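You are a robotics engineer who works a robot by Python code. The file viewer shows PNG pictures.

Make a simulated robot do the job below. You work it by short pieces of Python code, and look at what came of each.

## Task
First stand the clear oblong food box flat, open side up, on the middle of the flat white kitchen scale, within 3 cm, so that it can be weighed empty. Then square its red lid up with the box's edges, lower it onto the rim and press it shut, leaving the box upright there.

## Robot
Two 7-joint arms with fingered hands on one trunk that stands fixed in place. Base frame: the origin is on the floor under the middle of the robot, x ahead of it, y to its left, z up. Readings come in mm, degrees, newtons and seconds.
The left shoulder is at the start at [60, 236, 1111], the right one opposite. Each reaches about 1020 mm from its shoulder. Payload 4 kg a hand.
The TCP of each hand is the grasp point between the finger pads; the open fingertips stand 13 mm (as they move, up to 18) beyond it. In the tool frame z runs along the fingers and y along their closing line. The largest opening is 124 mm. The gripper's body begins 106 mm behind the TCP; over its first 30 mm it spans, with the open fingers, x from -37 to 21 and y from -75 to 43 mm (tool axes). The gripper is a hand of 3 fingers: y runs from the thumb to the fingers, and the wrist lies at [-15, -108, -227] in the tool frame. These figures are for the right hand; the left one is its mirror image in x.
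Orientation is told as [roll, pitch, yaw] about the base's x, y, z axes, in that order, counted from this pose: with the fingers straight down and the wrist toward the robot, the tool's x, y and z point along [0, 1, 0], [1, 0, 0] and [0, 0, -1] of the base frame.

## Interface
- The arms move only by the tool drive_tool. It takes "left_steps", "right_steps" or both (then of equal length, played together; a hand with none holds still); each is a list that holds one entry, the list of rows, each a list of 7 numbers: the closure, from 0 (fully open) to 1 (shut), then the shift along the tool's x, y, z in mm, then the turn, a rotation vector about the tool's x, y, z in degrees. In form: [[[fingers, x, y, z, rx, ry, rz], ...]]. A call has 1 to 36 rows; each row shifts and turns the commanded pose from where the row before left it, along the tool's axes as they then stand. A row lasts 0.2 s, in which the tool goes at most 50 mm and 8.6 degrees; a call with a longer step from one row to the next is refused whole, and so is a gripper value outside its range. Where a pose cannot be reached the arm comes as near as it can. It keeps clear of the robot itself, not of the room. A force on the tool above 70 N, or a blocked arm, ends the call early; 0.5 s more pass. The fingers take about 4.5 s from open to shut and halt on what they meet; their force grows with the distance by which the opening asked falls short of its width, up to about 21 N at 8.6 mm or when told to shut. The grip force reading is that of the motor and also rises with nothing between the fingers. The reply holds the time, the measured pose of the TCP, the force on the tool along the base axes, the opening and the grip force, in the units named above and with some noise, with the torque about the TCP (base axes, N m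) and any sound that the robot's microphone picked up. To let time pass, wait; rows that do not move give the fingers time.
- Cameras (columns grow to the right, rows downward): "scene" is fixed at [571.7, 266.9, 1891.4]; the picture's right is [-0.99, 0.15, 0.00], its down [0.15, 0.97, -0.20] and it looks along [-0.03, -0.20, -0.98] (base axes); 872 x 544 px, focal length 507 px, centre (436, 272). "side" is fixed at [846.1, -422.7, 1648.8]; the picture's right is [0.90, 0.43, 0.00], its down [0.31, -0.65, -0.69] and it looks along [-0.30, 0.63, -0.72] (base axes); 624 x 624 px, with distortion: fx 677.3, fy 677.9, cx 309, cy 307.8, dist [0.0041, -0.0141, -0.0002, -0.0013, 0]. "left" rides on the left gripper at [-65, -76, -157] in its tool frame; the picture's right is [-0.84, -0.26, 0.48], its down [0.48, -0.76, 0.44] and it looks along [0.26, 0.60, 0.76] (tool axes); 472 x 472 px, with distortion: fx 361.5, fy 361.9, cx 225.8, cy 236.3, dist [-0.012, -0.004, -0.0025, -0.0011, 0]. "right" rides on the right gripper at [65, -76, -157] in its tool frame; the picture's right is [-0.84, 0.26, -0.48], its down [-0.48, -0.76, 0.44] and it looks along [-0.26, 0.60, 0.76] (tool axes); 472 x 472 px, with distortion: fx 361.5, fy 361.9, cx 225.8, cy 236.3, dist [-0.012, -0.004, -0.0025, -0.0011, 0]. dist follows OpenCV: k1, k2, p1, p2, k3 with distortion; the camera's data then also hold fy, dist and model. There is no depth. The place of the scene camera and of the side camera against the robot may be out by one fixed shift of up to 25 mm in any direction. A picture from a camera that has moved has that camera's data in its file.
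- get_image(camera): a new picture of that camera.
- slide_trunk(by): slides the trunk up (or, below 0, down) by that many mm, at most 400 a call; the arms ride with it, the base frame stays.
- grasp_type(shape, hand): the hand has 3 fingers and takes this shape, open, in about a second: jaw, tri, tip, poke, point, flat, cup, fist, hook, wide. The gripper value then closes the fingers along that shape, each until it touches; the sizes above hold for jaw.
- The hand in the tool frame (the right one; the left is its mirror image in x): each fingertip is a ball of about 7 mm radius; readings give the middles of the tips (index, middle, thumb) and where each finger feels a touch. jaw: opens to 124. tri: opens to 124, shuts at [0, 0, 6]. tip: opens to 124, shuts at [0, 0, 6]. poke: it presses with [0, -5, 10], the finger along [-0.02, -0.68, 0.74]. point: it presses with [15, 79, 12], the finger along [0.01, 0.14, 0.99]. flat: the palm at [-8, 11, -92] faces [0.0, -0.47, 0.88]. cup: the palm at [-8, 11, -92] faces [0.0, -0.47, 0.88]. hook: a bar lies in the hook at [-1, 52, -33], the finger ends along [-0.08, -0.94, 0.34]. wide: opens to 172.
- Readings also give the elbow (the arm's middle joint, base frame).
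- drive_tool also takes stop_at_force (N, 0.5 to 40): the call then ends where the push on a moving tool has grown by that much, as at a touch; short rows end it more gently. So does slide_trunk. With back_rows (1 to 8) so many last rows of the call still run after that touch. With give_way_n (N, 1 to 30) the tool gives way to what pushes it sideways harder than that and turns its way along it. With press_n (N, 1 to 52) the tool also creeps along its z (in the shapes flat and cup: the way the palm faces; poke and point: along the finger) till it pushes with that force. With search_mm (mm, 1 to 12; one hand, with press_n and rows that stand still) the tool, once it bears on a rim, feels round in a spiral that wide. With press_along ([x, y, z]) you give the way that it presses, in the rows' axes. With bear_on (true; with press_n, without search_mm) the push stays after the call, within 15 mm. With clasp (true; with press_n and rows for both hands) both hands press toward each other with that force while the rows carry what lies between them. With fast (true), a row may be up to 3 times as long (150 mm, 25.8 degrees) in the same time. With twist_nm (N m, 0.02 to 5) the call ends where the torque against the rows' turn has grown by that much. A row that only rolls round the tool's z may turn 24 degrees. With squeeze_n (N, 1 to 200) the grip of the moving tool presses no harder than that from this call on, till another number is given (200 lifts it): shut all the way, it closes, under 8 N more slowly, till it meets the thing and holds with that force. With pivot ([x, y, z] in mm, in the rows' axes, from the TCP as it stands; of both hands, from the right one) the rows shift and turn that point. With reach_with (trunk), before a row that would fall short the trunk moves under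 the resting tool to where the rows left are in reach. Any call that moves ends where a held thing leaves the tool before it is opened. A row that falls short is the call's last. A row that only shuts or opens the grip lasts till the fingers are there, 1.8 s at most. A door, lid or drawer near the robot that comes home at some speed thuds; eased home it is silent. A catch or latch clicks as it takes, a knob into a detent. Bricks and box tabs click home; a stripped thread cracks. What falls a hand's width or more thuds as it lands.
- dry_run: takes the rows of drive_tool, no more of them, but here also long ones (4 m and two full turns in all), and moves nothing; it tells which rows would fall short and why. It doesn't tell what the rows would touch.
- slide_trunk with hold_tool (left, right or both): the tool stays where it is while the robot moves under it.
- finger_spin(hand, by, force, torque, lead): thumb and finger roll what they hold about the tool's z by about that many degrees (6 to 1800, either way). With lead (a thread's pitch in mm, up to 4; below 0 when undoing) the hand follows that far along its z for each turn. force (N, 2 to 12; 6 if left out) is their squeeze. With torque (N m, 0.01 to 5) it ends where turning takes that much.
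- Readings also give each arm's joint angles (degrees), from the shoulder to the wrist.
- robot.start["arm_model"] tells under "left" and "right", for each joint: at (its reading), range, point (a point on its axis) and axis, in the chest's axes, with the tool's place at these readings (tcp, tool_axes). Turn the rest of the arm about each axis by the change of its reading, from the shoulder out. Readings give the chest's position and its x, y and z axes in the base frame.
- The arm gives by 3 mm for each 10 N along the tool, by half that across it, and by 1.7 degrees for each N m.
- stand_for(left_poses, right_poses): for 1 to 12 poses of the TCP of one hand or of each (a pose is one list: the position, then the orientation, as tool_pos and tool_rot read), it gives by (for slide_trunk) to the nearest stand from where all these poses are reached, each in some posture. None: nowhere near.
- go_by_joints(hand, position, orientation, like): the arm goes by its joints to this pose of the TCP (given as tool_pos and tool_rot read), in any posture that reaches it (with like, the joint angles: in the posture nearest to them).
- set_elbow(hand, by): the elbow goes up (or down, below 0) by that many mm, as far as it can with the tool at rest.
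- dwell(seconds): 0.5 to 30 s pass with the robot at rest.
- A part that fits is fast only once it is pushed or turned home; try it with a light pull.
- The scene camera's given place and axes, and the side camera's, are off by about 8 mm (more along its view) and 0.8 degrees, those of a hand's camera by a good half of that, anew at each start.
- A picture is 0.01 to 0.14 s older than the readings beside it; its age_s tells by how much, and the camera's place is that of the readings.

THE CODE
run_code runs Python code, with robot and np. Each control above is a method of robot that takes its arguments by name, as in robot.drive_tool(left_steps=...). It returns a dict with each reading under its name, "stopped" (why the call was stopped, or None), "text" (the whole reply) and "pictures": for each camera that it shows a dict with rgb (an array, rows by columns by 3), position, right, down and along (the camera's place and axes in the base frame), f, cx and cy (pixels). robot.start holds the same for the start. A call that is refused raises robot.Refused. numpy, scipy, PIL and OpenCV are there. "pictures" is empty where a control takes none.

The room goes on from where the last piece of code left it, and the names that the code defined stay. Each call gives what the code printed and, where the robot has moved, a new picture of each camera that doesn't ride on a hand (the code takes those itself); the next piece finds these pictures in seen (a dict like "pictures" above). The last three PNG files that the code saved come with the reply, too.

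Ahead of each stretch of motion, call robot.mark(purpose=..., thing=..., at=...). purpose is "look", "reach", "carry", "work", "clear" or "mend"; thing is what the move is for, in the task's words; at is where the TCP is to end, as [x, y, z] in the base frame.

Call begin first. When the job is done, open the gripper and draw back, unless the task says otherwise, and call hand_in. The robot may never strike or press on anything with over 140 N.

Request:
begin()

```text
The code runs in /workdir/runs/start0.
t: 0.0
left_tool_pos: [624.3, 406.0, 1223.8]
left_tool_rot: [0.0, 0.1, -0.1]
left_wrist_force: [0.0, 0.3, 0.7]
left_wrist_torque: [0.01, 0.0, 0.02]
left_width: 123.8
left_grip_force: 0.0
left_shape: jaw
left_fingertips: [[-7.6, 68.9, 4.5], [9.3, 68.6, 4.4], [-0.3, -69.5, 2.2]]
left_joint angles: [8.5, 6.5, 1.6, 90.5, -16.8, 44.1, -5.8]
left_elbow: [144.1, 381.4, 1473.9]
right_tool_pos: [611.3, -235.1, 1162.8]
right_tool_rot: [0.0, 0.1, 0.0]
right_wrist_force: [-0.1, -0.2, -0.1]
right_wrist_torque: [-0.03, 0.01, 0.02]
right_width: 123.5
right_grip_force: 0.1
right_shape: jaw
right_fingertips: [[8.1, 68.3, 5.1], [-9.1, 68.7, 5.3], [0.2, -69.2, 2.0]]
right_joint angles: [-10.1, 8.2, 0.4, 106.7, -40.0, 36.1, 30.6]
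right_elbow: [154.2, -354.2, 1482.3]
trunk travel left (down, up): [-474.0, 116.0]
chest position: [1.7, 0.9, 1111.8]
chest axes: [[1.0, 0.0, -0.0016], [0.0, 1.0, -0.0003], [0.0016, 0.0003, 1.0]]
at 0 s; pictures: scene, side
```

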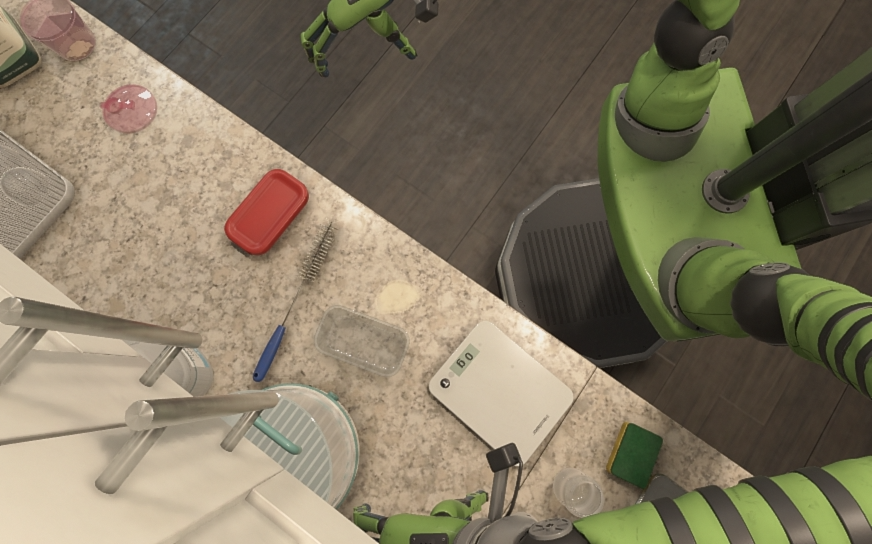

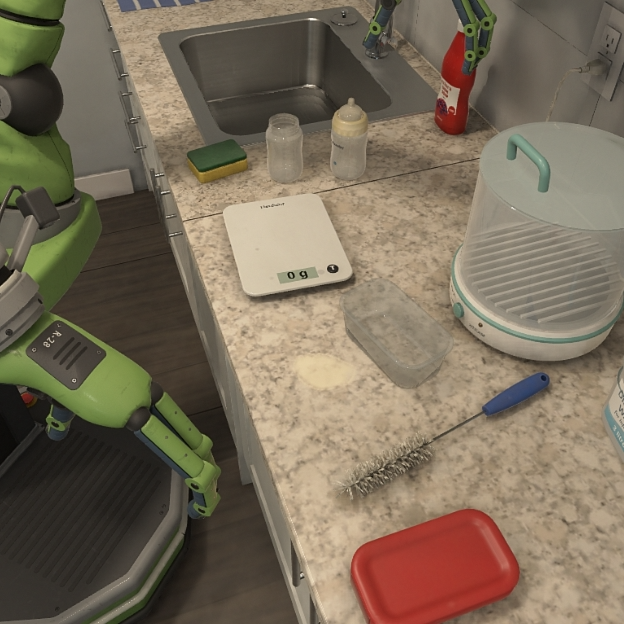

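```python
import cv2, json
from PIL import Image
print(robot.start.keys())
for k,v in robot.start['pictures'].items():
    print(k,{a:(b if a!='rgb' else b.shape) for a,b in v.items()})
print(json.dumps(robot.start['arm_model'],default=lambda o:np.array(o).tolist()))
P={}
for c in ['scene','side','left','right']:
    r=robot.get_image(camera=c)
    P[c]=r['pictures'][c]
    print(c,{a:(b if a!='rgb' else b.shape) for a,b in P[c].items()})
def crop(p,x0,y0,x1,y1,s,name=None):
    im=Image.fromarray(np.asarray(p['rgb'] if isinstance(p,dict) else p).astype(np.uint8)).crop((x0,y0,x1,y1)).resize((int((x1-x0)*s),int((y1-y0)*s)),Image.BICUBIC)
    if name: im.save(name)
    return im
crop(P['scene'],200,150,620,490,3,'a.png')
crop(P['side'],200,170,560,624,2.6,'b.png')
Image.fromarray(np.hstack([P['left']['rgb'],P['right']['rgb']]).astype(np.uint8)).resize((1888,944),Image.BICUBIC).save('c.png')
```

```text
dict_keys(['stopped', 'text', 't', 'left_tool_pos', 'left_tool_rot', 'left_wrist_force', 'left_wrist_torque', 'left_width', 'left_grip_force', 'left_shape', 'left_fingertips', 'left_joint angles', 'left_elbow', 'right_tool_pos', 'right_tool_rot', 'right_wrist_force', 'right_wrist_torque', 'right_width', 'right_grip_force', 'right_shape', 'right_fingertips', 'right_joint angles', 'right_elbow', 'trunk travel left (down, up)', 'chest position', 'chest axes', 'pictures', 'arm_model'])
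scene {'position': array([ 571.7,  266.9, 1891.4]), 'right': array([-0.9879,  0.155 ,  0.    ]), 'down': array([ 0.1517,  0.9671, -0.204 ]), 'along': array([-0.0316, -0.2016, -0.979 ]), 'f': 506.7, 'cx': 436.0, 'cy': 272.0, 'age_s': 0.05, 'rgb': (544, 872, 3)}
right {'position': array([ 535.3, -171.1, 1319.9]), 'right': array([ 0.2571, -0.8367,  0.4837]), 'down': array([-0.7605, -0.4839, -0.4329]), 'along': array([ 0.5962, -0.2566, -0.7608]), 'f': 361.5, 'cx': 225.8, 'cy': 236.3, 'fy': 361.9, 'dist': array([-0.012 , -0.004 , -0.0025, -0.0011,  0.    ]), 'model': 'radial', 'age_s': 0.025, 'rgb': (472, 472, 3)}
left {'position': array([ 548.3,  338.7, 1381. ]), 'right': array([-0.2587, -0.8366, -0.4829]), 'down': array([-0.7595,  0.4851, -0.4334]), 'along': array([ 0.5968,  0.2546, -0.7609]), 'f': 361.5, 'cx': 225.8, 'cy': 236.3, 'fy': 361.9, 'dist': array([-0.012 , -0.004 , -0.0025, -0.0011,  0.    ]), 'model': 'radial', 'age_s': 0.045, 'rgb': (472, 472, 3)}
side {'position': array([ 846.1, -422.7, 1648.8]), 'right': array([0.9018, 0.4323, 0.    ]), 'down': array([ 0.3109, -0.6487, -0.6946]), 'along': array([-0.3003,  0.6264, -0.7194]), 'f': 677.3, 'cx': 309.0, 'cy': 307.8, 'fy': 677.9, 'dist': array([ 0.0041, -0.0141, -0.0002, -0.0013,  0.    ]), 'model': 'radial', 'age_s': 0.027, 'rgb': (624, 624, 3)}
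{"left": {"at": [8.45, 6.54, 1.59, 90.53, -16.81, 44.1, -5.8], "range": [[-129.0, 129.0], [-84.0, 118.0], [-147.0, 147.0], [2.0, 147.0], [-164.0, 164.0], [-115.0, 115.0], [-172.0, 172.0]], "point": [[58.5, 176.3, -161.2], [58.2, 235.3, 0.5], [71.5, 277.7, 111.1], [141.2, 379.7, 363.6], [263.1, 401.9, 381.6], [512.0, 419.4, 342.5], [554.2, 419.3, 286.7]], "axis": [[-0.0015, 0.3426, 0.9395], [-0.1465, 0.9293, -0.3391], [-0.1112, -0.3561, -0.9278], [-0.1192, 0.9316, -0.3433], [-0.9856, -0.069, 0.1547], [-0.0792, 0.995, -0.0607], [-0.6036, 0.0005, 0.7973]], "slides": [false, false, false, false, false, false, false], "tcp": [620.0, 404.2, 116.0], "tool_axes": [[0.0013, 1.0, 0.0003], [1.0, -0.0013, 0.0022], [0.0022, 0.0003, -1.0]]}, "right": {"at": [-10.06, 8.2, 0.43, 106.69, -40.05, 36.15, 30.55], "range": [[-129.0, 129.0], [-84.0, 118.0], [-147.0, 147.0], [2.0, 147.0], [-164.0, 164.0], [-115.0, 115.0], [-172.0, 172.0]], "point": [[58.5, -176.9, -161.3], [58.2, -235.9, 0.3], [74.8, -273.6, 112.2], [151.7, -353.1, 370.6], [274.0, -326.9, 365.1], [499.4, -251.1, 279.9], [541.6, -251.1, 224.1]], "axis": [[0.0015, 0.3432, -0.9393], [-0.1752, 0.9248, 0.3376], [0.139, -0.3163, 0.9385], [-0.1825, 0.9232, 0.3382], [0.8924, 0.2999, -0.3371], [-0.4052, 0.8613, -0.3065], [0.6036, 0.0002, -0.7973]], "slides": [false, false, false, false, false, false, false], "tcp": [607.5, -236.0, 53.5], "tool_axes": [[0.0001, 1.0, 0.0003], [1.0, -0.0001, 0.0022], [0.0022, 0.0003, -1.0]]}}
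scene {'position': array([ 571.7,  266.9, 1891.4]), 'right': array([-0.9879,  0.155 ,  0.    ]), 'down': array([ 0.1517,  0.9671, -0.204 ]), 'along': array([-0.0316, -0.2016, -0.979 ]), 'f': 506.7, 'cx': 436.0, 'cy': 272.0, 'age_s': 0.05, 'rgb': (544, 872, 3)}
side {'position': array([ 846.1, -422.7, 1648.8]), 'right': array([0.9018, 0.4323, 0.    ]), 'down': array([ 0.3109, -0.6487, -0.6946]), 'along': array([-0.3003,  0.6264, -0.7194]), 'f': 677.3, 'cx': 309.0, 'cy': 307.8, 'fy': 677.9, 'dist': array([ 0.0041, -0.0141, -0.0002, -0.0013,  0.    ]), 'model': 'radial', 'age_s': 0.027, 'rgb': (624, 624, 3)}
left {'position': array([ 548.3,  338.7, 1381. ]), 'right': array([-0.2587, -0.8366, -0.4829]), 'down': array([-0.7595,  0.4851, -0.4334]), 'along': array([ 0.5968,  0.2546, -0.7609]), 'f': 361.5, 'cx': 225.8, 'cy': 236.3, 'fy': 361.9, 'dist': array([-0.012 , -0.004 , -0.0025, -0.0011,  0.    ]), 'model': 'radial', 'age_s': 0.045, 'rgb': (472, 472, 3)}
right {'position': array([ 535.3, -171.1, 1319.9]), 'right': array([ 0.2571, -0.8367,  0.4837]), 'down': array([-0.7605, -0.4839, -0.4329]), 'along': array([ 0.5962, -0.2566, -0.7608]), 'f': 361.5, 'cx': 225.8, 'cy': 236.3, 'fy': 361.9, 'dist': array([-0.012 , -0.004 , -0.0025, -0.0011,  0.    ]), 'model': 'radial', 'age_s': 0.025, 'rgb': (472, 472, 3)}
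at 0 s; pictures: a.png, b.png, c.png
```

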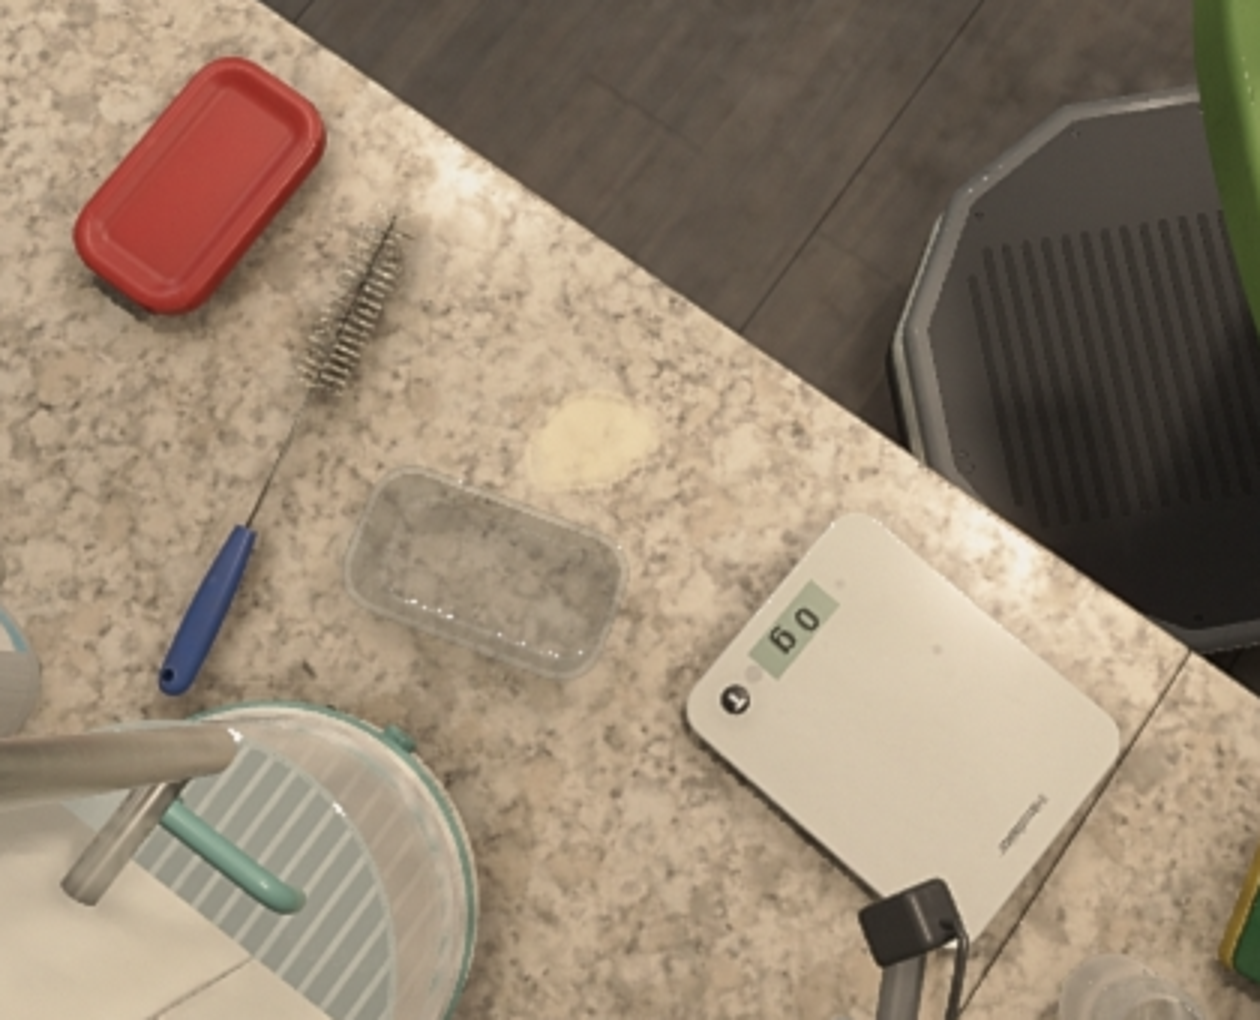

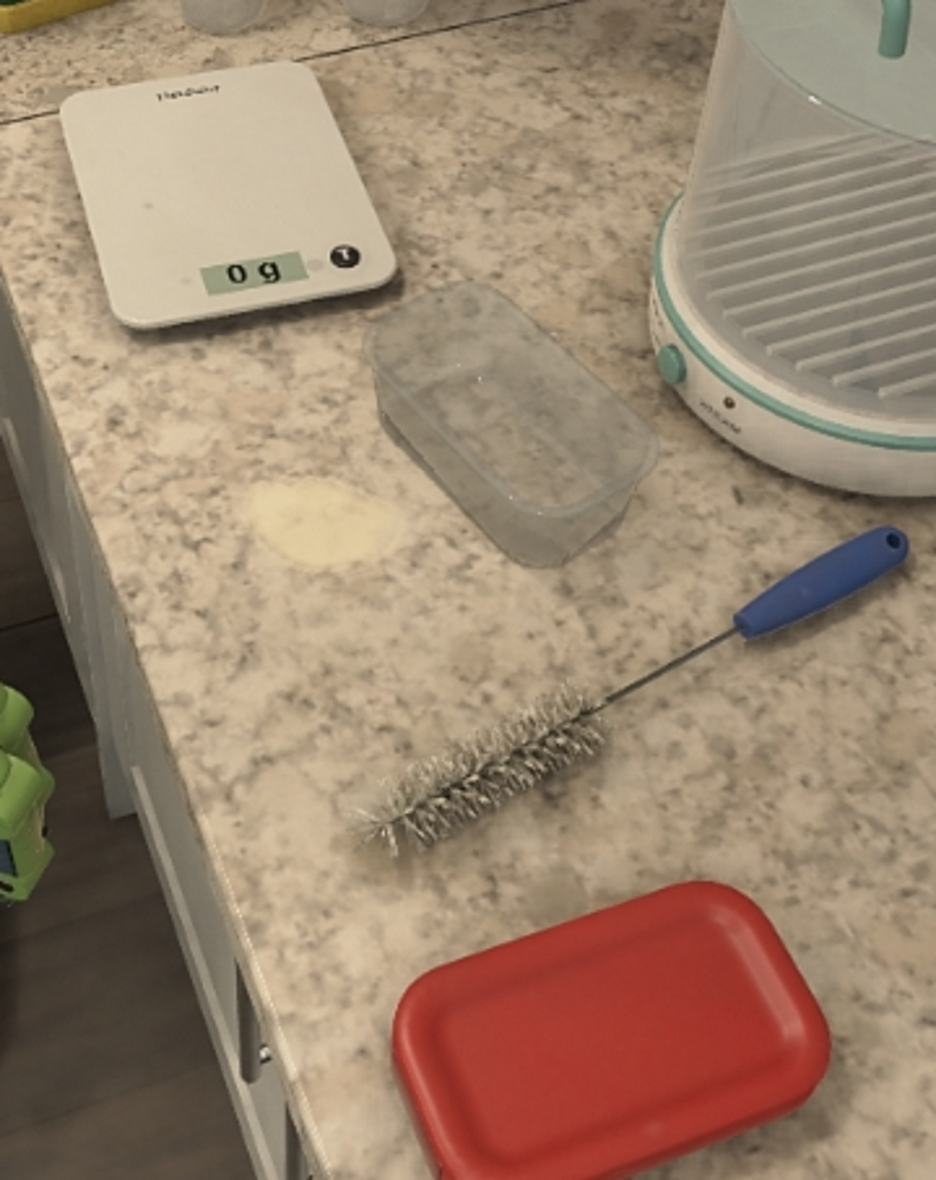

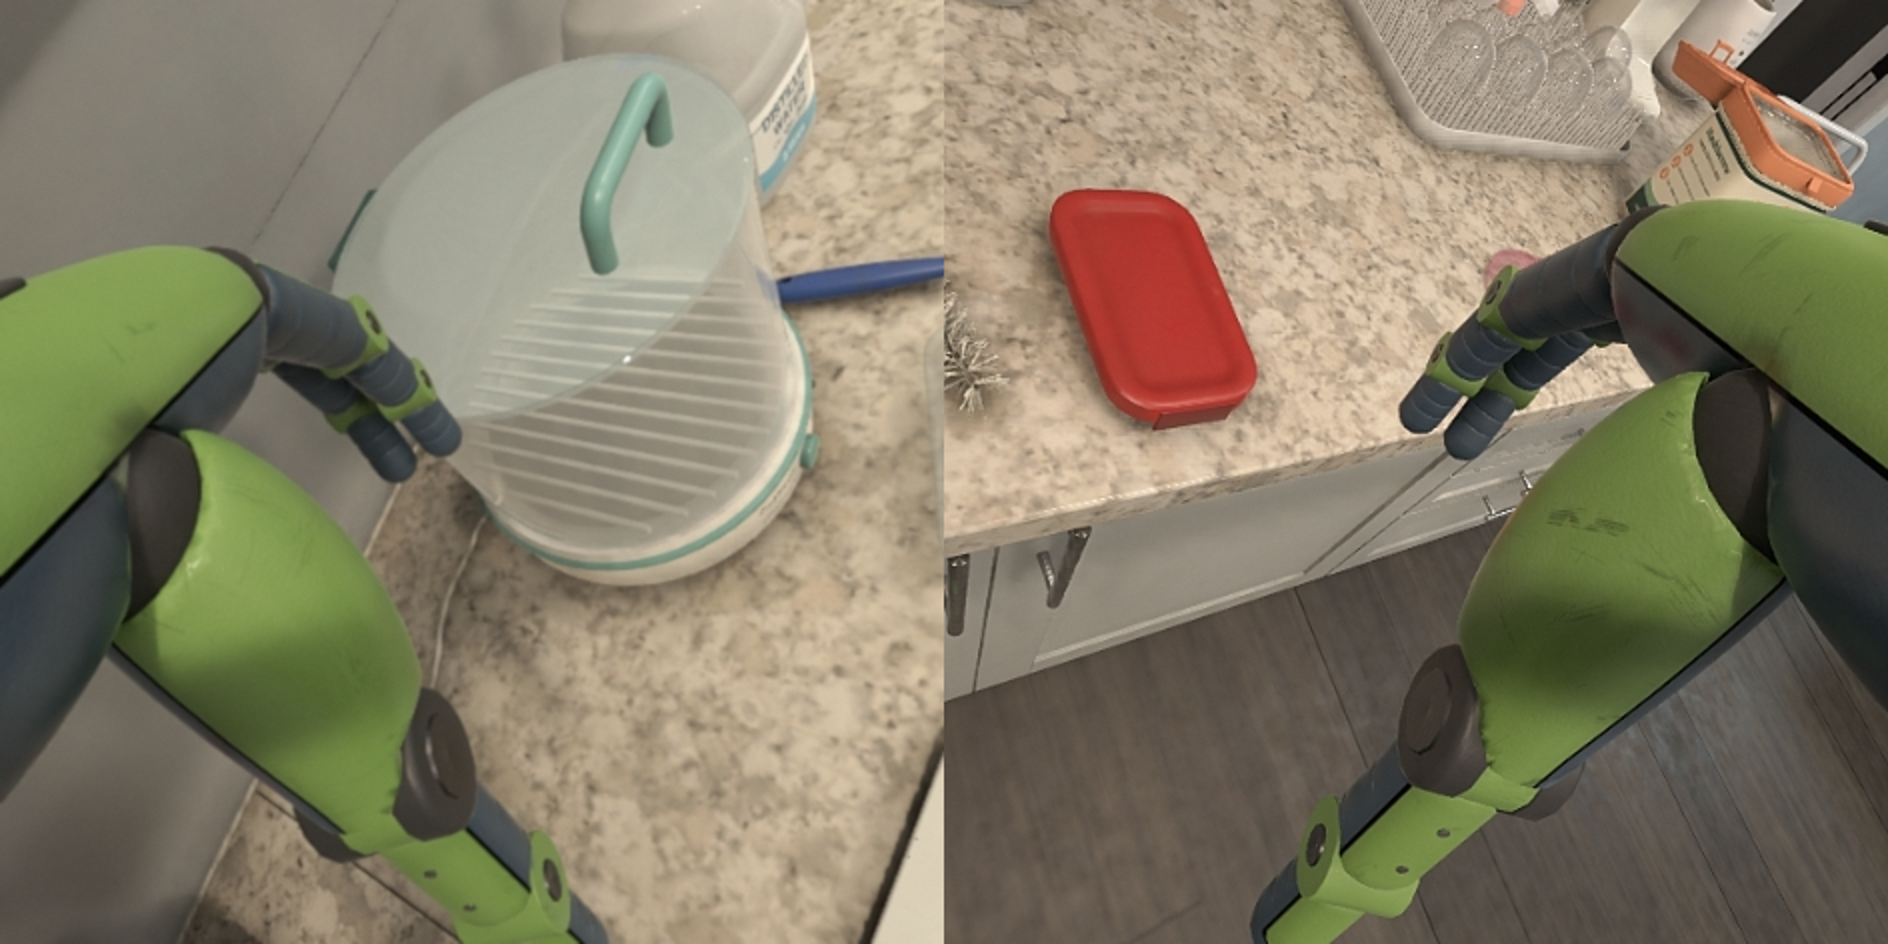

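```python
from scipy.spatial.transform import Rotation as Rot
from scipy.optimize import least_squares
def grab(c,n=6):
    ims=[];pos=[];ax=[]
    for i in range(n):
        r=robot.get_image(camera=c); p=r['pictures'][c]
        ims.append(np.asarray(p['rgb']).astype(float)); pos.append(p['position']); ax.append([p['right'],p['down'],p['along']])
    p=dict(p); p['rgb']=np.mean(ims,0); p['position']=np.mean(pos,0); a=np.mean(ax,0)
    u,s,vt=np.linalg.svd(a); a=u@vt
    p['right'],p['down'],p['along']=a
    return p
for c in P: P[c]=grab(c,8)
print(r.keys())
def KD(p):
    return np.array([[p['f'],0,p['cx']],[0,p.get('fy',p['f']),p['cy']],[0,0,1.]]), np.array(p.get('dist',np.zeros(5)),float)
def RC(p): return np.array([p['right'],p['down'],p['along']])
def proj(p,X):
    X=np.atleast_2d(np.array(X,float)); K,D=KD(p)
    Xc=(X-p['position'])@RC(p).T
    x=Xc[:,0]/Xc[:,2]; y=Xc[:,1]/Xc[:,2]; r2=x*x+y*y
    rad=1+D[0]*r2+D[1]*r2**2+D[4]*r2**3
    xd=x*rad+2*D[2]*x*y+D[3]*(r2+2*x*x); yd=y*rad+D[2]*(r2+2*y*y)+2*D[3]*x*y
    return np.c_[K[0,0]*xd+K[0,2],K[1,1]*yd+K[1,2]]
def ray(p,uv):
    K,D=KD(p); uv=np.atleast_2d(np.array(uv,float))
    n=cv2.undistortPoints(uv.reshape(-1,1,2),K,D).reshape(-1,2)
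    d=np.c_[n,np.ones(len(n))]@RC(p)
    return d/np.linalg.norm(d,axis=1,keepdims=True)
def onz(p,uv,z):
    d=ray(p,uv); t=(z-p['position'][2])/d[:,2]
    return p['position']+d*t[:,None]
def tri(obs):
    A=np.zeros((3,3));b=np.zeros(3)
    for p,uv in obs:
        d=ray(p,uv)[0]; M=np.eye(3)-np.outer(d,d); A+=M; b+=M@p['position']
    X=np.linalg.solve(A,b)
    return X,[np.round(proj(p,X)[0]-uv,1) for p,uv in obs]
np.set_printoptions(suppress=True,precision=2)
sc,sd=P['scene'],P['side']
print('T',tri([(sc,(200+735/3,150+699/3)),(sd,(200+345/2.6,170+257/2.6))]))
print('hole',tri([(sc,(200+170/3,150+675/3)),(sd,(200+893/2.6,170+541/2.6))]))
print('stain',tri([(sc,(200+592/3,150+440/3)),(sd,(200+320/2.6,170+520/2.6))]))
crop(P['scene'],290,0,440,90,7,'a.png')
crop(P['side'],20,380,240,540,5,'b.png')
crop(P['side'],330,265,470,400,7,'c.png')
```

```text
dict_keys(['stopped', 'text', 'taken', 'pictures'])
T (array([553.98, 277.66, 948.97]), [array([ 1.6, -1. ]), array([2.2, 0.1])])
hole (array([890.23, 210.17, 945.15]), [array([ 2.7, -1.1]), array([ 3.9, -0.2])])
stain (array([618.15, 104.5 , 933.52]), [array([ 1.5, -0.9]), array([2.5, 0.1])])
at 0 s; pictures: a.png, b.png, c.png
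```

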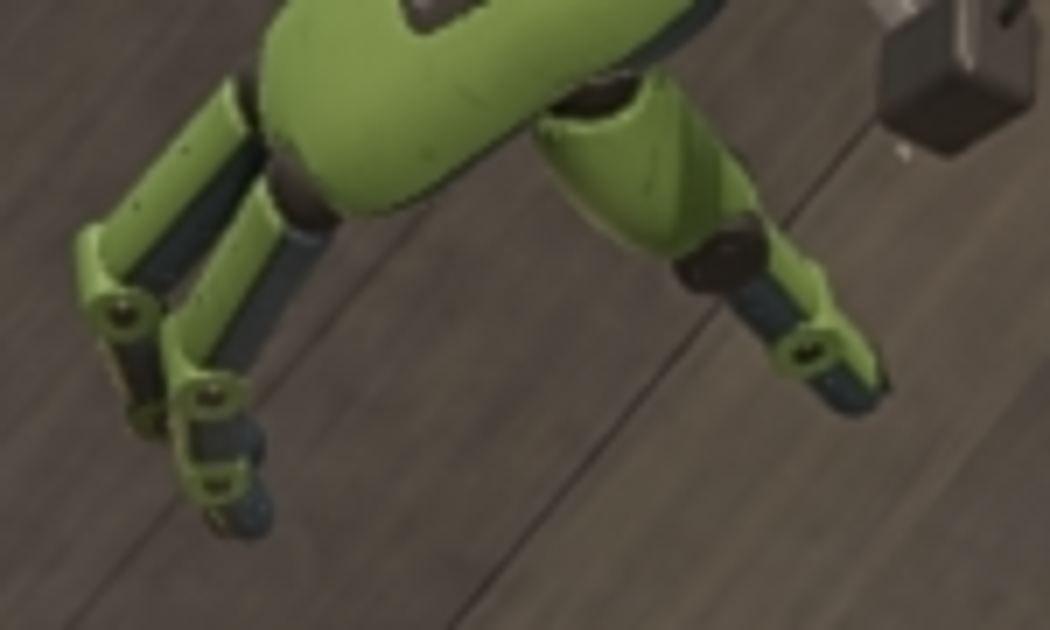

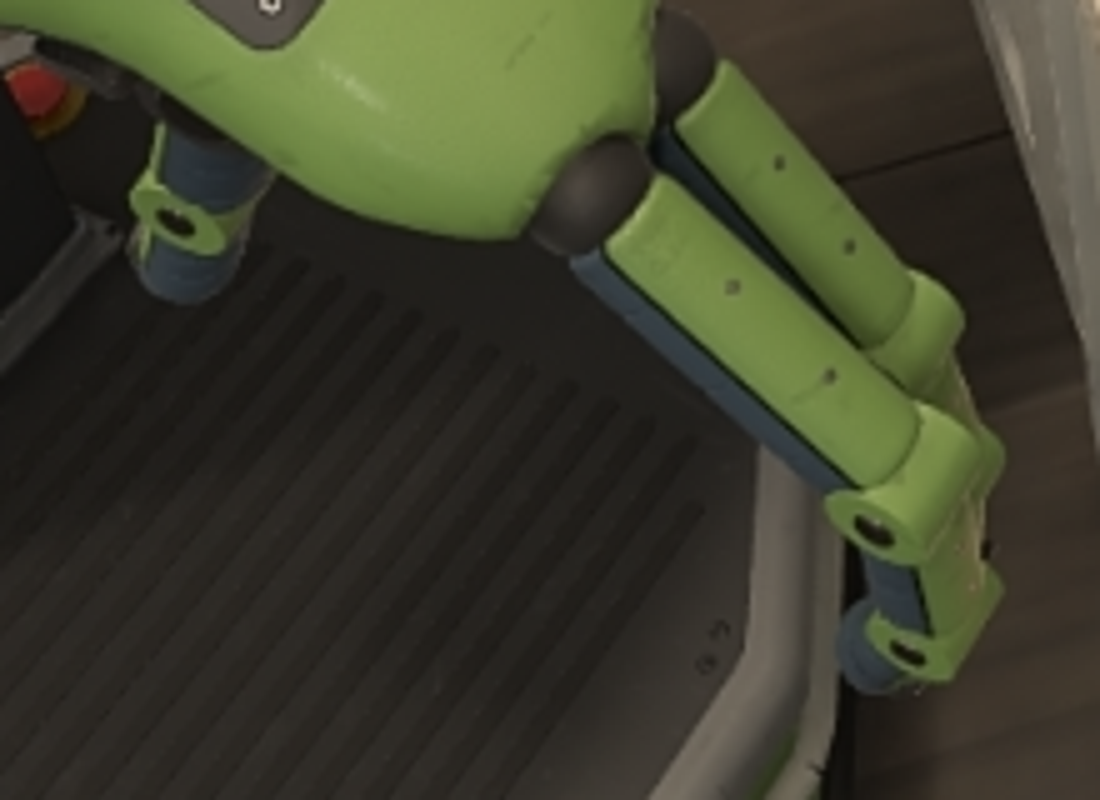

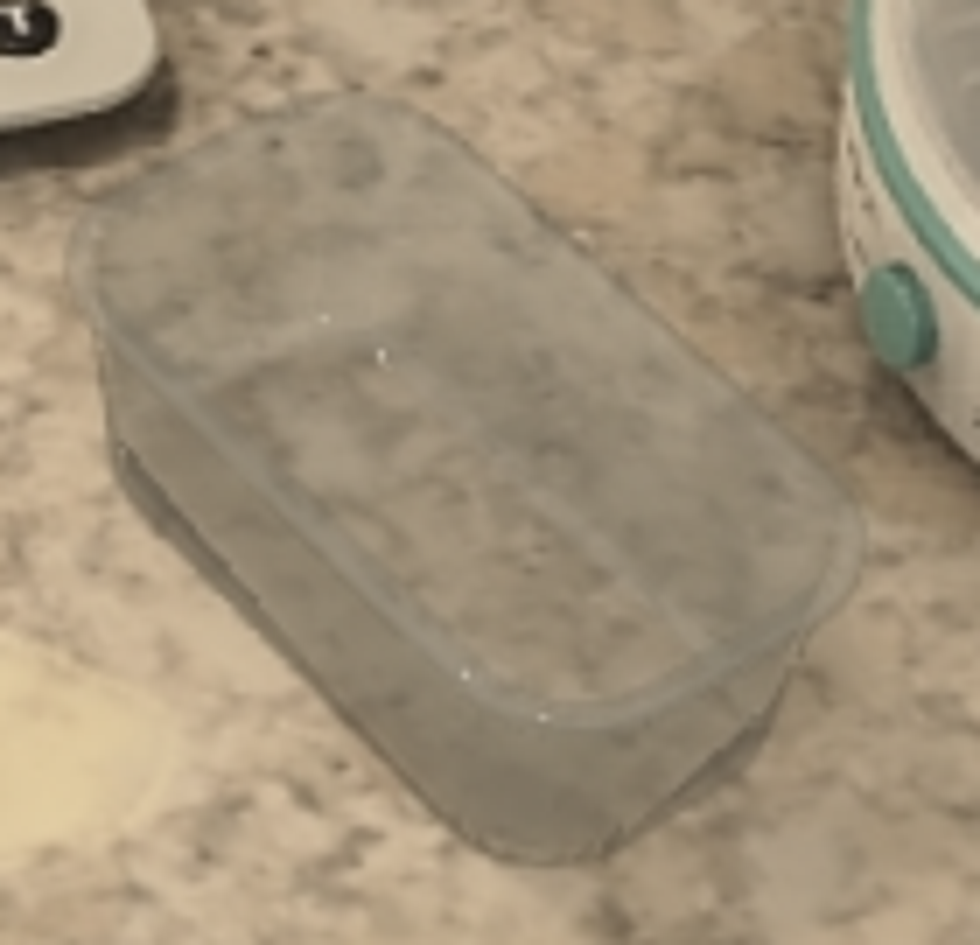

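```python
R0=np.array([[0,1,0],[1,0,0],[0,0,-1.]]).T
def Rtool(rpy): return Rot.from_euler('xyz',rpy,degrees=True).as_matrix()@R0
def rpy_of(R): return Rot.from_matrix(R@R0.T).as_euler('xyz',degrees=True)
def tips(r,h): return np.array(r[h+'_tool_pos'])+np.array(r[h+'_fingertips'])@Rtool(r[h+'_tool_rot']).T
S0=robot.start
for h in ['left','right']:
    T=tips(S0,h); print(h,T)
    for c in ['scene','side',h]: print(c,proj(P[c],T))
def ortho(p,z,x0,x1,y0,y1,res=1.0):
    xs=np.arange(x0,x1,res); ys=np.arange(y0,y1,res)
    X,Y=np.meshgrid(xs,ys)
    W=np.c_[X.ravel(),Y.ravel(),np.full(X.size,z)]
    uv=proj(p,W)-0.5
    Xc=(W-p['position'])@RC(p).T
    bad=(Xc[:,2]<=0)|(np.hypot(Xc[:,0],Xc[:,1])>1.3*Xc[:,2])
    uv[bad]=-10
    return cv2.remap(np.asarray(p['rgb']).astype(np.float32),uv[:,0].reshape(X.shape).astype(np.float32),uv[:,1].reshape(X.shape).astype(np.float32),cv2.INTER_CUBIC)
O={c:ortho(P[c],932,250,1250,-450,650,1.5) for c in P}
im=np.vstack([np.hstack([O['scene'][::-1],O['side'][::-1]]),np.hstack([O['left'][::-1],O['right'][::-1]])])
Image.fromarray(np.clip(im,0,255).astype(np.uint8)).save('a.png')
crop(P['scene'],340,430,540,544,6,'b.png')
crop(P['side'],340,0,520,100,6,'c.png')
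```

```text
left [[ 693.18  398.28 1219.18]
 [ 692.91  415.18 1219.28]
 [ 554.8   405.82 1221.72]]
scene [[355.57 500.14]
 [357.47 514.64]
 [466.85 488.54]]
side [[477.9   88.13]
 [481.28  82.22]
 [379.65  61.87]]
left [[211.02 218.58]
 [188.97 232.11]
 [273.63 479.37]]
right [[ 679.59 -227.   1157.58]
 [ 679.99 -244.2  1157.38]
 [ 542.1  -234.9  1160.92]]
scene [[322.08  78.17]
 [320.69  68.8 ]
 [405.92  60.71]]
side [[224.46 517.32]
 [213.37 536.73]
 [ 75.19 456.31]]
right [[234.45 216.2 ]
 [257.02 229.45]
 [170.49 475.55]]
at 0 s; pictures: a.png, b.png, c.png
```

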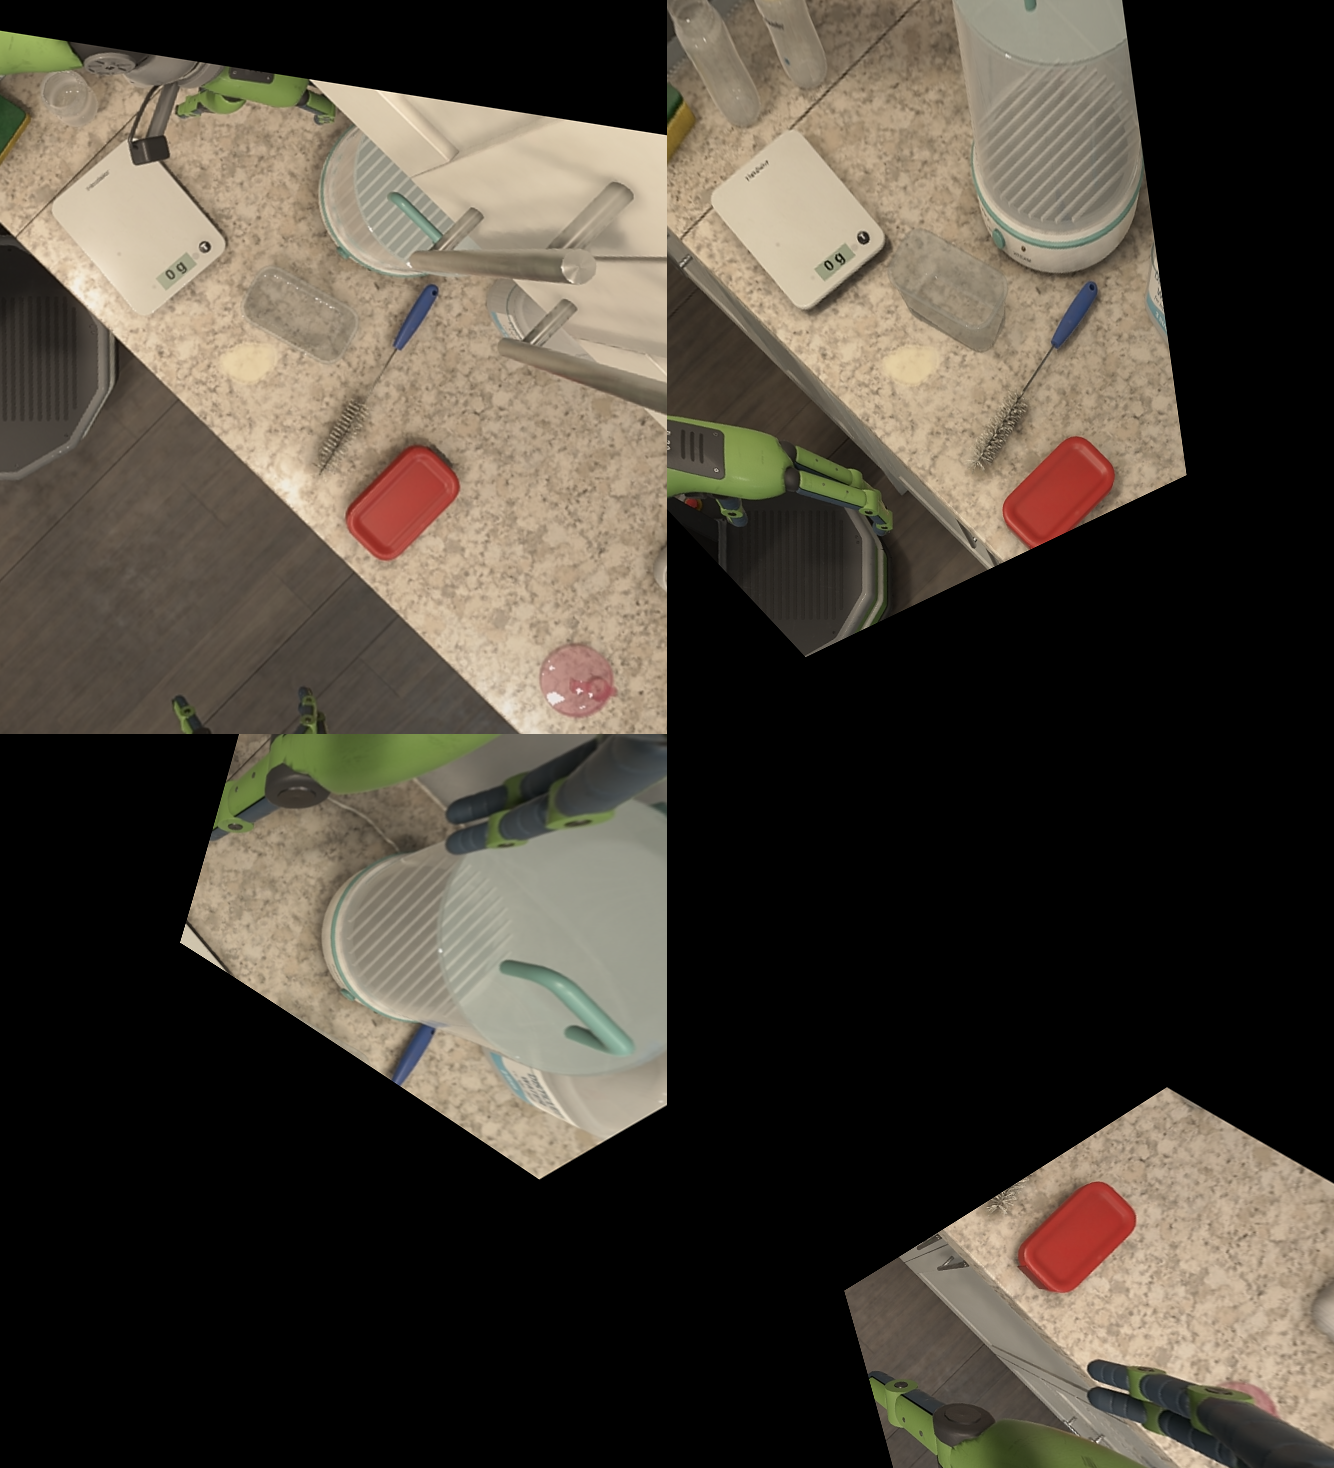

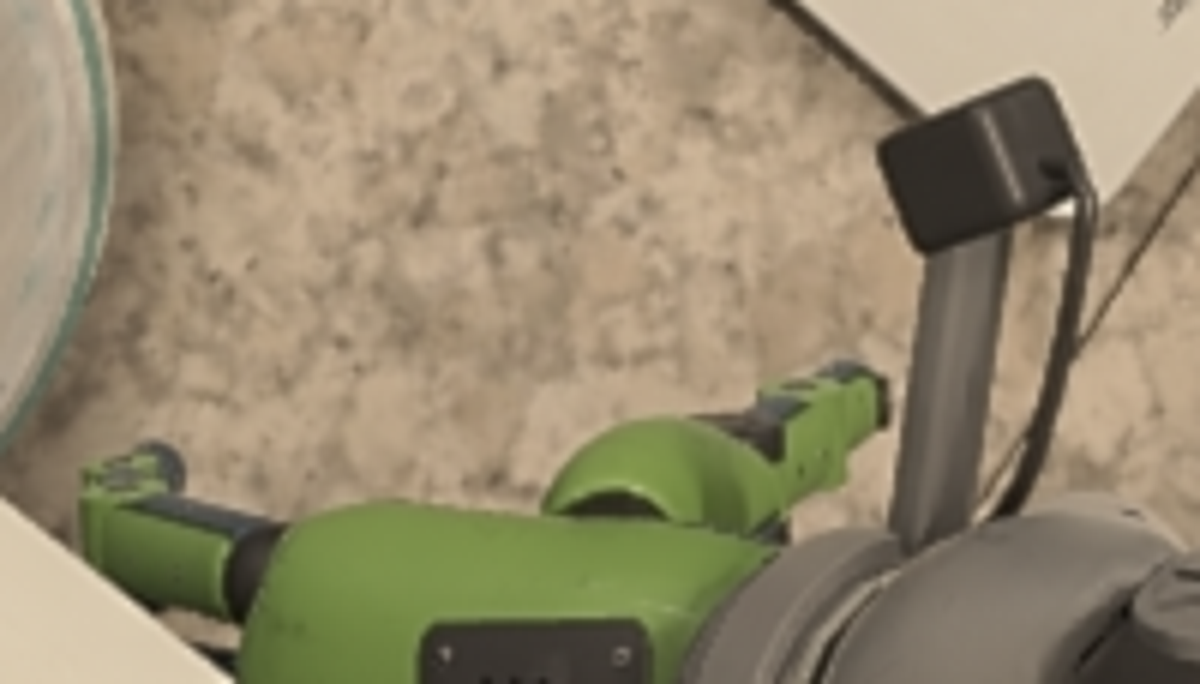

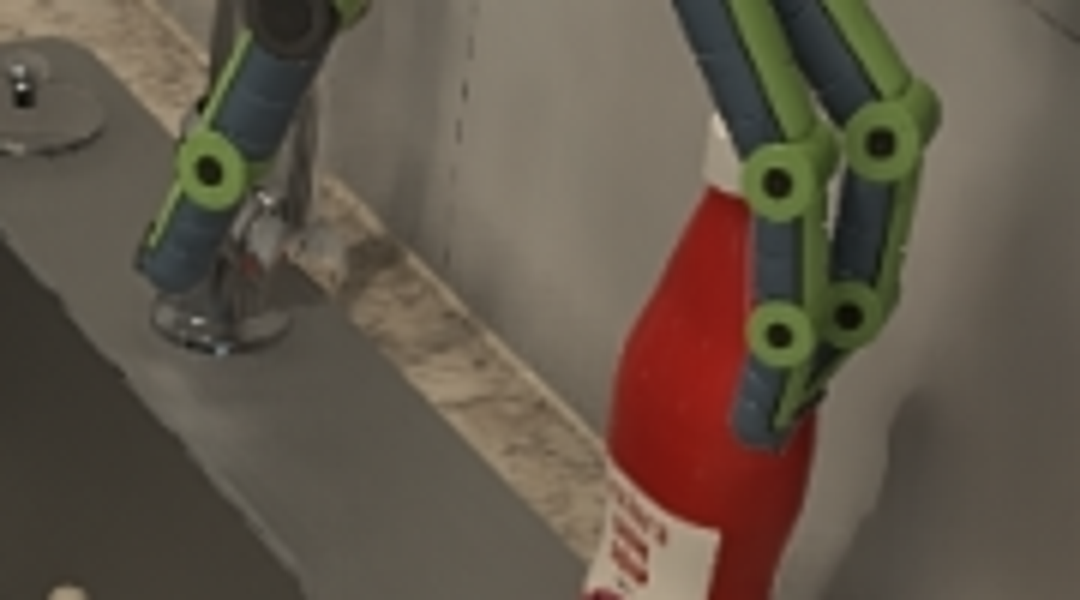

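```python
def corr(p,d):
    q=dict(p); R=RC(p)
    q['position']=p['position']+d[:3]@R
    R2=Rot.from_rotvec(d[3:],degrees=True).as_matrix().T@R
    q['right'],q['down'],q['along']=R2
    return q
def hp(o):
    g=np.log(np.clip(o.mean(2),10,255)).astype(np.float32)
    return cv2.GaussianBlur(g,(0,0),1.3)-cv2.GaussianBlur(g,(0,0),7)
def cmask(o):
    b=cv2.GaussianBlur(o,(0,0),2.5); R_,G_,B_=b[...,0]+1e-3,b[...,1]+1e-3,b[...,2]+1e-3
    return (R_>105)&(R_/G_>1.05)&(R_/G_<1.25)&(G_/B_>1.1)&(G_/B_<1.42)
def match(pa,pb,z,box=(250,1250,-450,650),half=22,sr=40,step=30,thr=0.7):
    A=ortho(pa,z,*box);B=ortho(pb,z,*box); ga,gb=hp(A),hp(B); ma,mb=cmask(A),cmask(B)
    out=[]
    H,W=ga.shape
    for y in range(half+sr,H-half-sr,step):
        for x in range(half+sr,W-half-sr,step):
            if ma[y-half-4:y+half+5,x-half-4:x+half+5].mean()<0.99: continue
            t=ga[y-half:y+half+1,x-half:x+half+1]
            if t.std()<0.015: continue
            s=gb[y-half-sr:y+half+sr+1,x-half-sr:x+half+sr+1]
            if s.std()<1e-3: continue
            m=cv2.matchTemplate(s,t,cv2.TM_CCOEFF_NORMED); _,v,_,(i,j)=cv2.minMaxLoc(m)
            if v<thr or min(i,j)==0 or max(i,j)==2*sr: continue
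            x2,y2=x+i-sr,y+j-sr
            if mb[max(0,y2-half-4):y2+half+5,max(0,x2-half-4):x2+half+5].mean()<0.99: continue
            dx=0.5*(m[j,i-1]-m[j,i+1])/(m[j,i-1]-2*v+m[j,i+1]); dy=0.5*(m[j-1,i]-m[j+1,i])/(m[j-1,i]-2*v+m[j+1,i])
            out.append([x+box[0],y+box[2],x2+dx+box[0],y2+dy+box[2],v])
    out=np.array(out).reshape(-1,5)
    if len(out)==0: return np.zeros((0,2)),np.zeros((0,2))
    return proj(pa,np.c_[out[:,:2],np.full(len(out),z)]),proj(pb,np.c_[out[:,2:4],np.full(len(out),z)])
for c in P: P[c]['cam']=c
M=[]
for a,b in [('scene','side'),('scene','left'),('scene','right'),('side','left'),('side','right')]:
    ua,ub=match(P[a],P[b],932,step=20); print(a,b,len(ua))
    if len(ua): M.append((P[a],P[b],ua,ub))
TL,TR=tips(S0,'left'),tips(S0,'right')
F=[(P['scene'],TL[0],(340+156/6,430+470/6),1.2),(P['scene'],TL[2],(340+845/6,430+395/6),1.2),(P['scene'],TR[0],(290+243/7,508/7),1.2),(P['scene'],TR[2],(290+852/7,385/7),1.2),
(P['side'],TL[2],(340+172/6,260/6),1.2),(P['side'],TL[0],(340+762/6,420/6),1.2),(P['side'],TR[2],(20+186/5,380+258/5),1.8),(P['side'],TR[1],(20+878/5,380+655/5),1.8),
(P['left'],TL[0],(219,217),1.5),(P['left'],TL[1],(197,230),1.5),(P['right'],TR[0],(238.5,205.5),1.5),(P['right'],TR[1],(261,219),1.5)]
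CI={'scene':0,'side':6,'left':12,'right':18}
def cc(p,x=None):
    x=CAL if x is None else x
    i=CI[p['cam']]; return corr(p,x[i:i+6])
ZP=[]
def resid(x,verbose=False):
    res=[]
    z=x[24]
    for pa,pb,ua,ub in M:
        d=(onz(cc(pa,x),ua,z)-onz(cc(pb,x),ub,z))[:,:2]
        if verbose: print(pa['cam'],pb['cam'],len(d),np.median(np.linalg.norm(d,axis=1)),np.median(d,0))
        e=d.ravel()/0.7
        e=np.sign(e)*np.sqrt(np.log1p(e*e/2)*2)
        res.append(e*min(1,np.sqrt(20/len(d))))
    for p,X,uv,s in F:
        e=proj(cc(p,x),X)[0]-uv
        if verbose: print('F',p['cam'],e)
        res.append(e/s)
    sh=x[25:28]
    for c in ['scene','side']:
        i=CI[c]; res.append((x[i:i+3]-RC(P[c])@sh)/np.array([5,5,8])); res.append(x[i+3:i+6]/0.6)
    for c in ['left','right']:
        i=CI[c]; res.append(x[i:i+3]/np.array([3,3,4.5])); res.append(x[i+3:i+6]/0.35)
    res.append(sh/13)
    for z0,s in ZP: res.append([(z-z0)/s])
    return np.concatenate(res)
CAL=np.zeros(28); CAL[24]=932
s=least_squares(resid,CAL); CAL=s.x; resid(CAL,True)
print(CAL[:24].reshape(4,6),CAL[24:]); print(np.sqrt(np.diag(np.linalg.inv(s.jac.T@s.jac))))
```

```text
scene side 272
scene left 71
scene right 216
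side left 77
side right 18
scene side 272 0.11309357289571578 [-0.   -0.01]
scene left 71 0.2653202364345444 [0.01 0.  ]
scene right 216 0.2001339276327353 [0.02 0.  ]
side left 77 0.2766827457442089 [ 0.02 -0.01]
side right 18 0.22367524355430754 [ 0.   -0.04]
F scene [-0.71  0.68]
F scene [ 0.39 -0.15]
F scene [0.28 0.01]
F scene [-0.52 -0.88]
F side [0.22 0.96]
F side [-0.06 -0.01]
F side [ 0.78 -0.58]
F side [ 0.11 -1.47]
F left [-0.34  0.14]
F left [-0.23  0.56]
F right [0.34 0.81]
F right [0.2 0.8]
[[-16.15   4.73  24.44   0.27   0.27   0.48]
 [ 11.38  19.6    1.98  -0.18   0.2    0.02]
 [ -4.99   1.95  -3.     0.22   0.07   0.03]
 [ -1.51   5.78  -1.18  -0.12  -0.3   -0.26]] [909.23  14.45  -3.22 -17.47]
[1.7  2.31 1.2  0.14 0.12 0.08 1.35 1.08 1.42 0.06 0.09 0.07 1.09 0.78
 1.19 0.11 0.18 0.09 0.77 0.7  1.26 0.11 0.1  0.07 1.01 3.62 3.9  4.65]
at 0 s; pictures: none, as the robot has not moved
```

```python
C={c:cc(P[c]) for c in P}
sc,sd=C['scene'],C['side']
print('T',tri([(sc,(200+735/3,150+699/3)),(sd,(200+345/2.6,170+257/2.6))]))
print('hole',tri([(sc,(200+170/3,150+675/3)),(sd,(200+893/2.6,170+541/2.6))]))
print('spot',tri([(sc,(200+937/3,150+649/3)),(sd,(200+148/2.6,170+206/2.6))]))
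crop(P['scene'],305,295,420,385,10,'a.png')
crop(P['right'],35,80,175,230,8,'b.png')
crop(P['scene'],215,160,320,265,10,'c.png')
```

```text
T (array([569.79, 272.24, 928.67]), [array([ 0., -0.]), array([0., 0.])])
hole (array([905.44, 202.22, 925.78]), [array([-0.2,  0.1]), array([-0.3,  0. ])])
spot (array([443.54, 263.04, 927.69]), [array([ 0.1, -0.1]), array([0.1, 0. ])])
at 0 s; pictures: a.png, b.png, c.png
```

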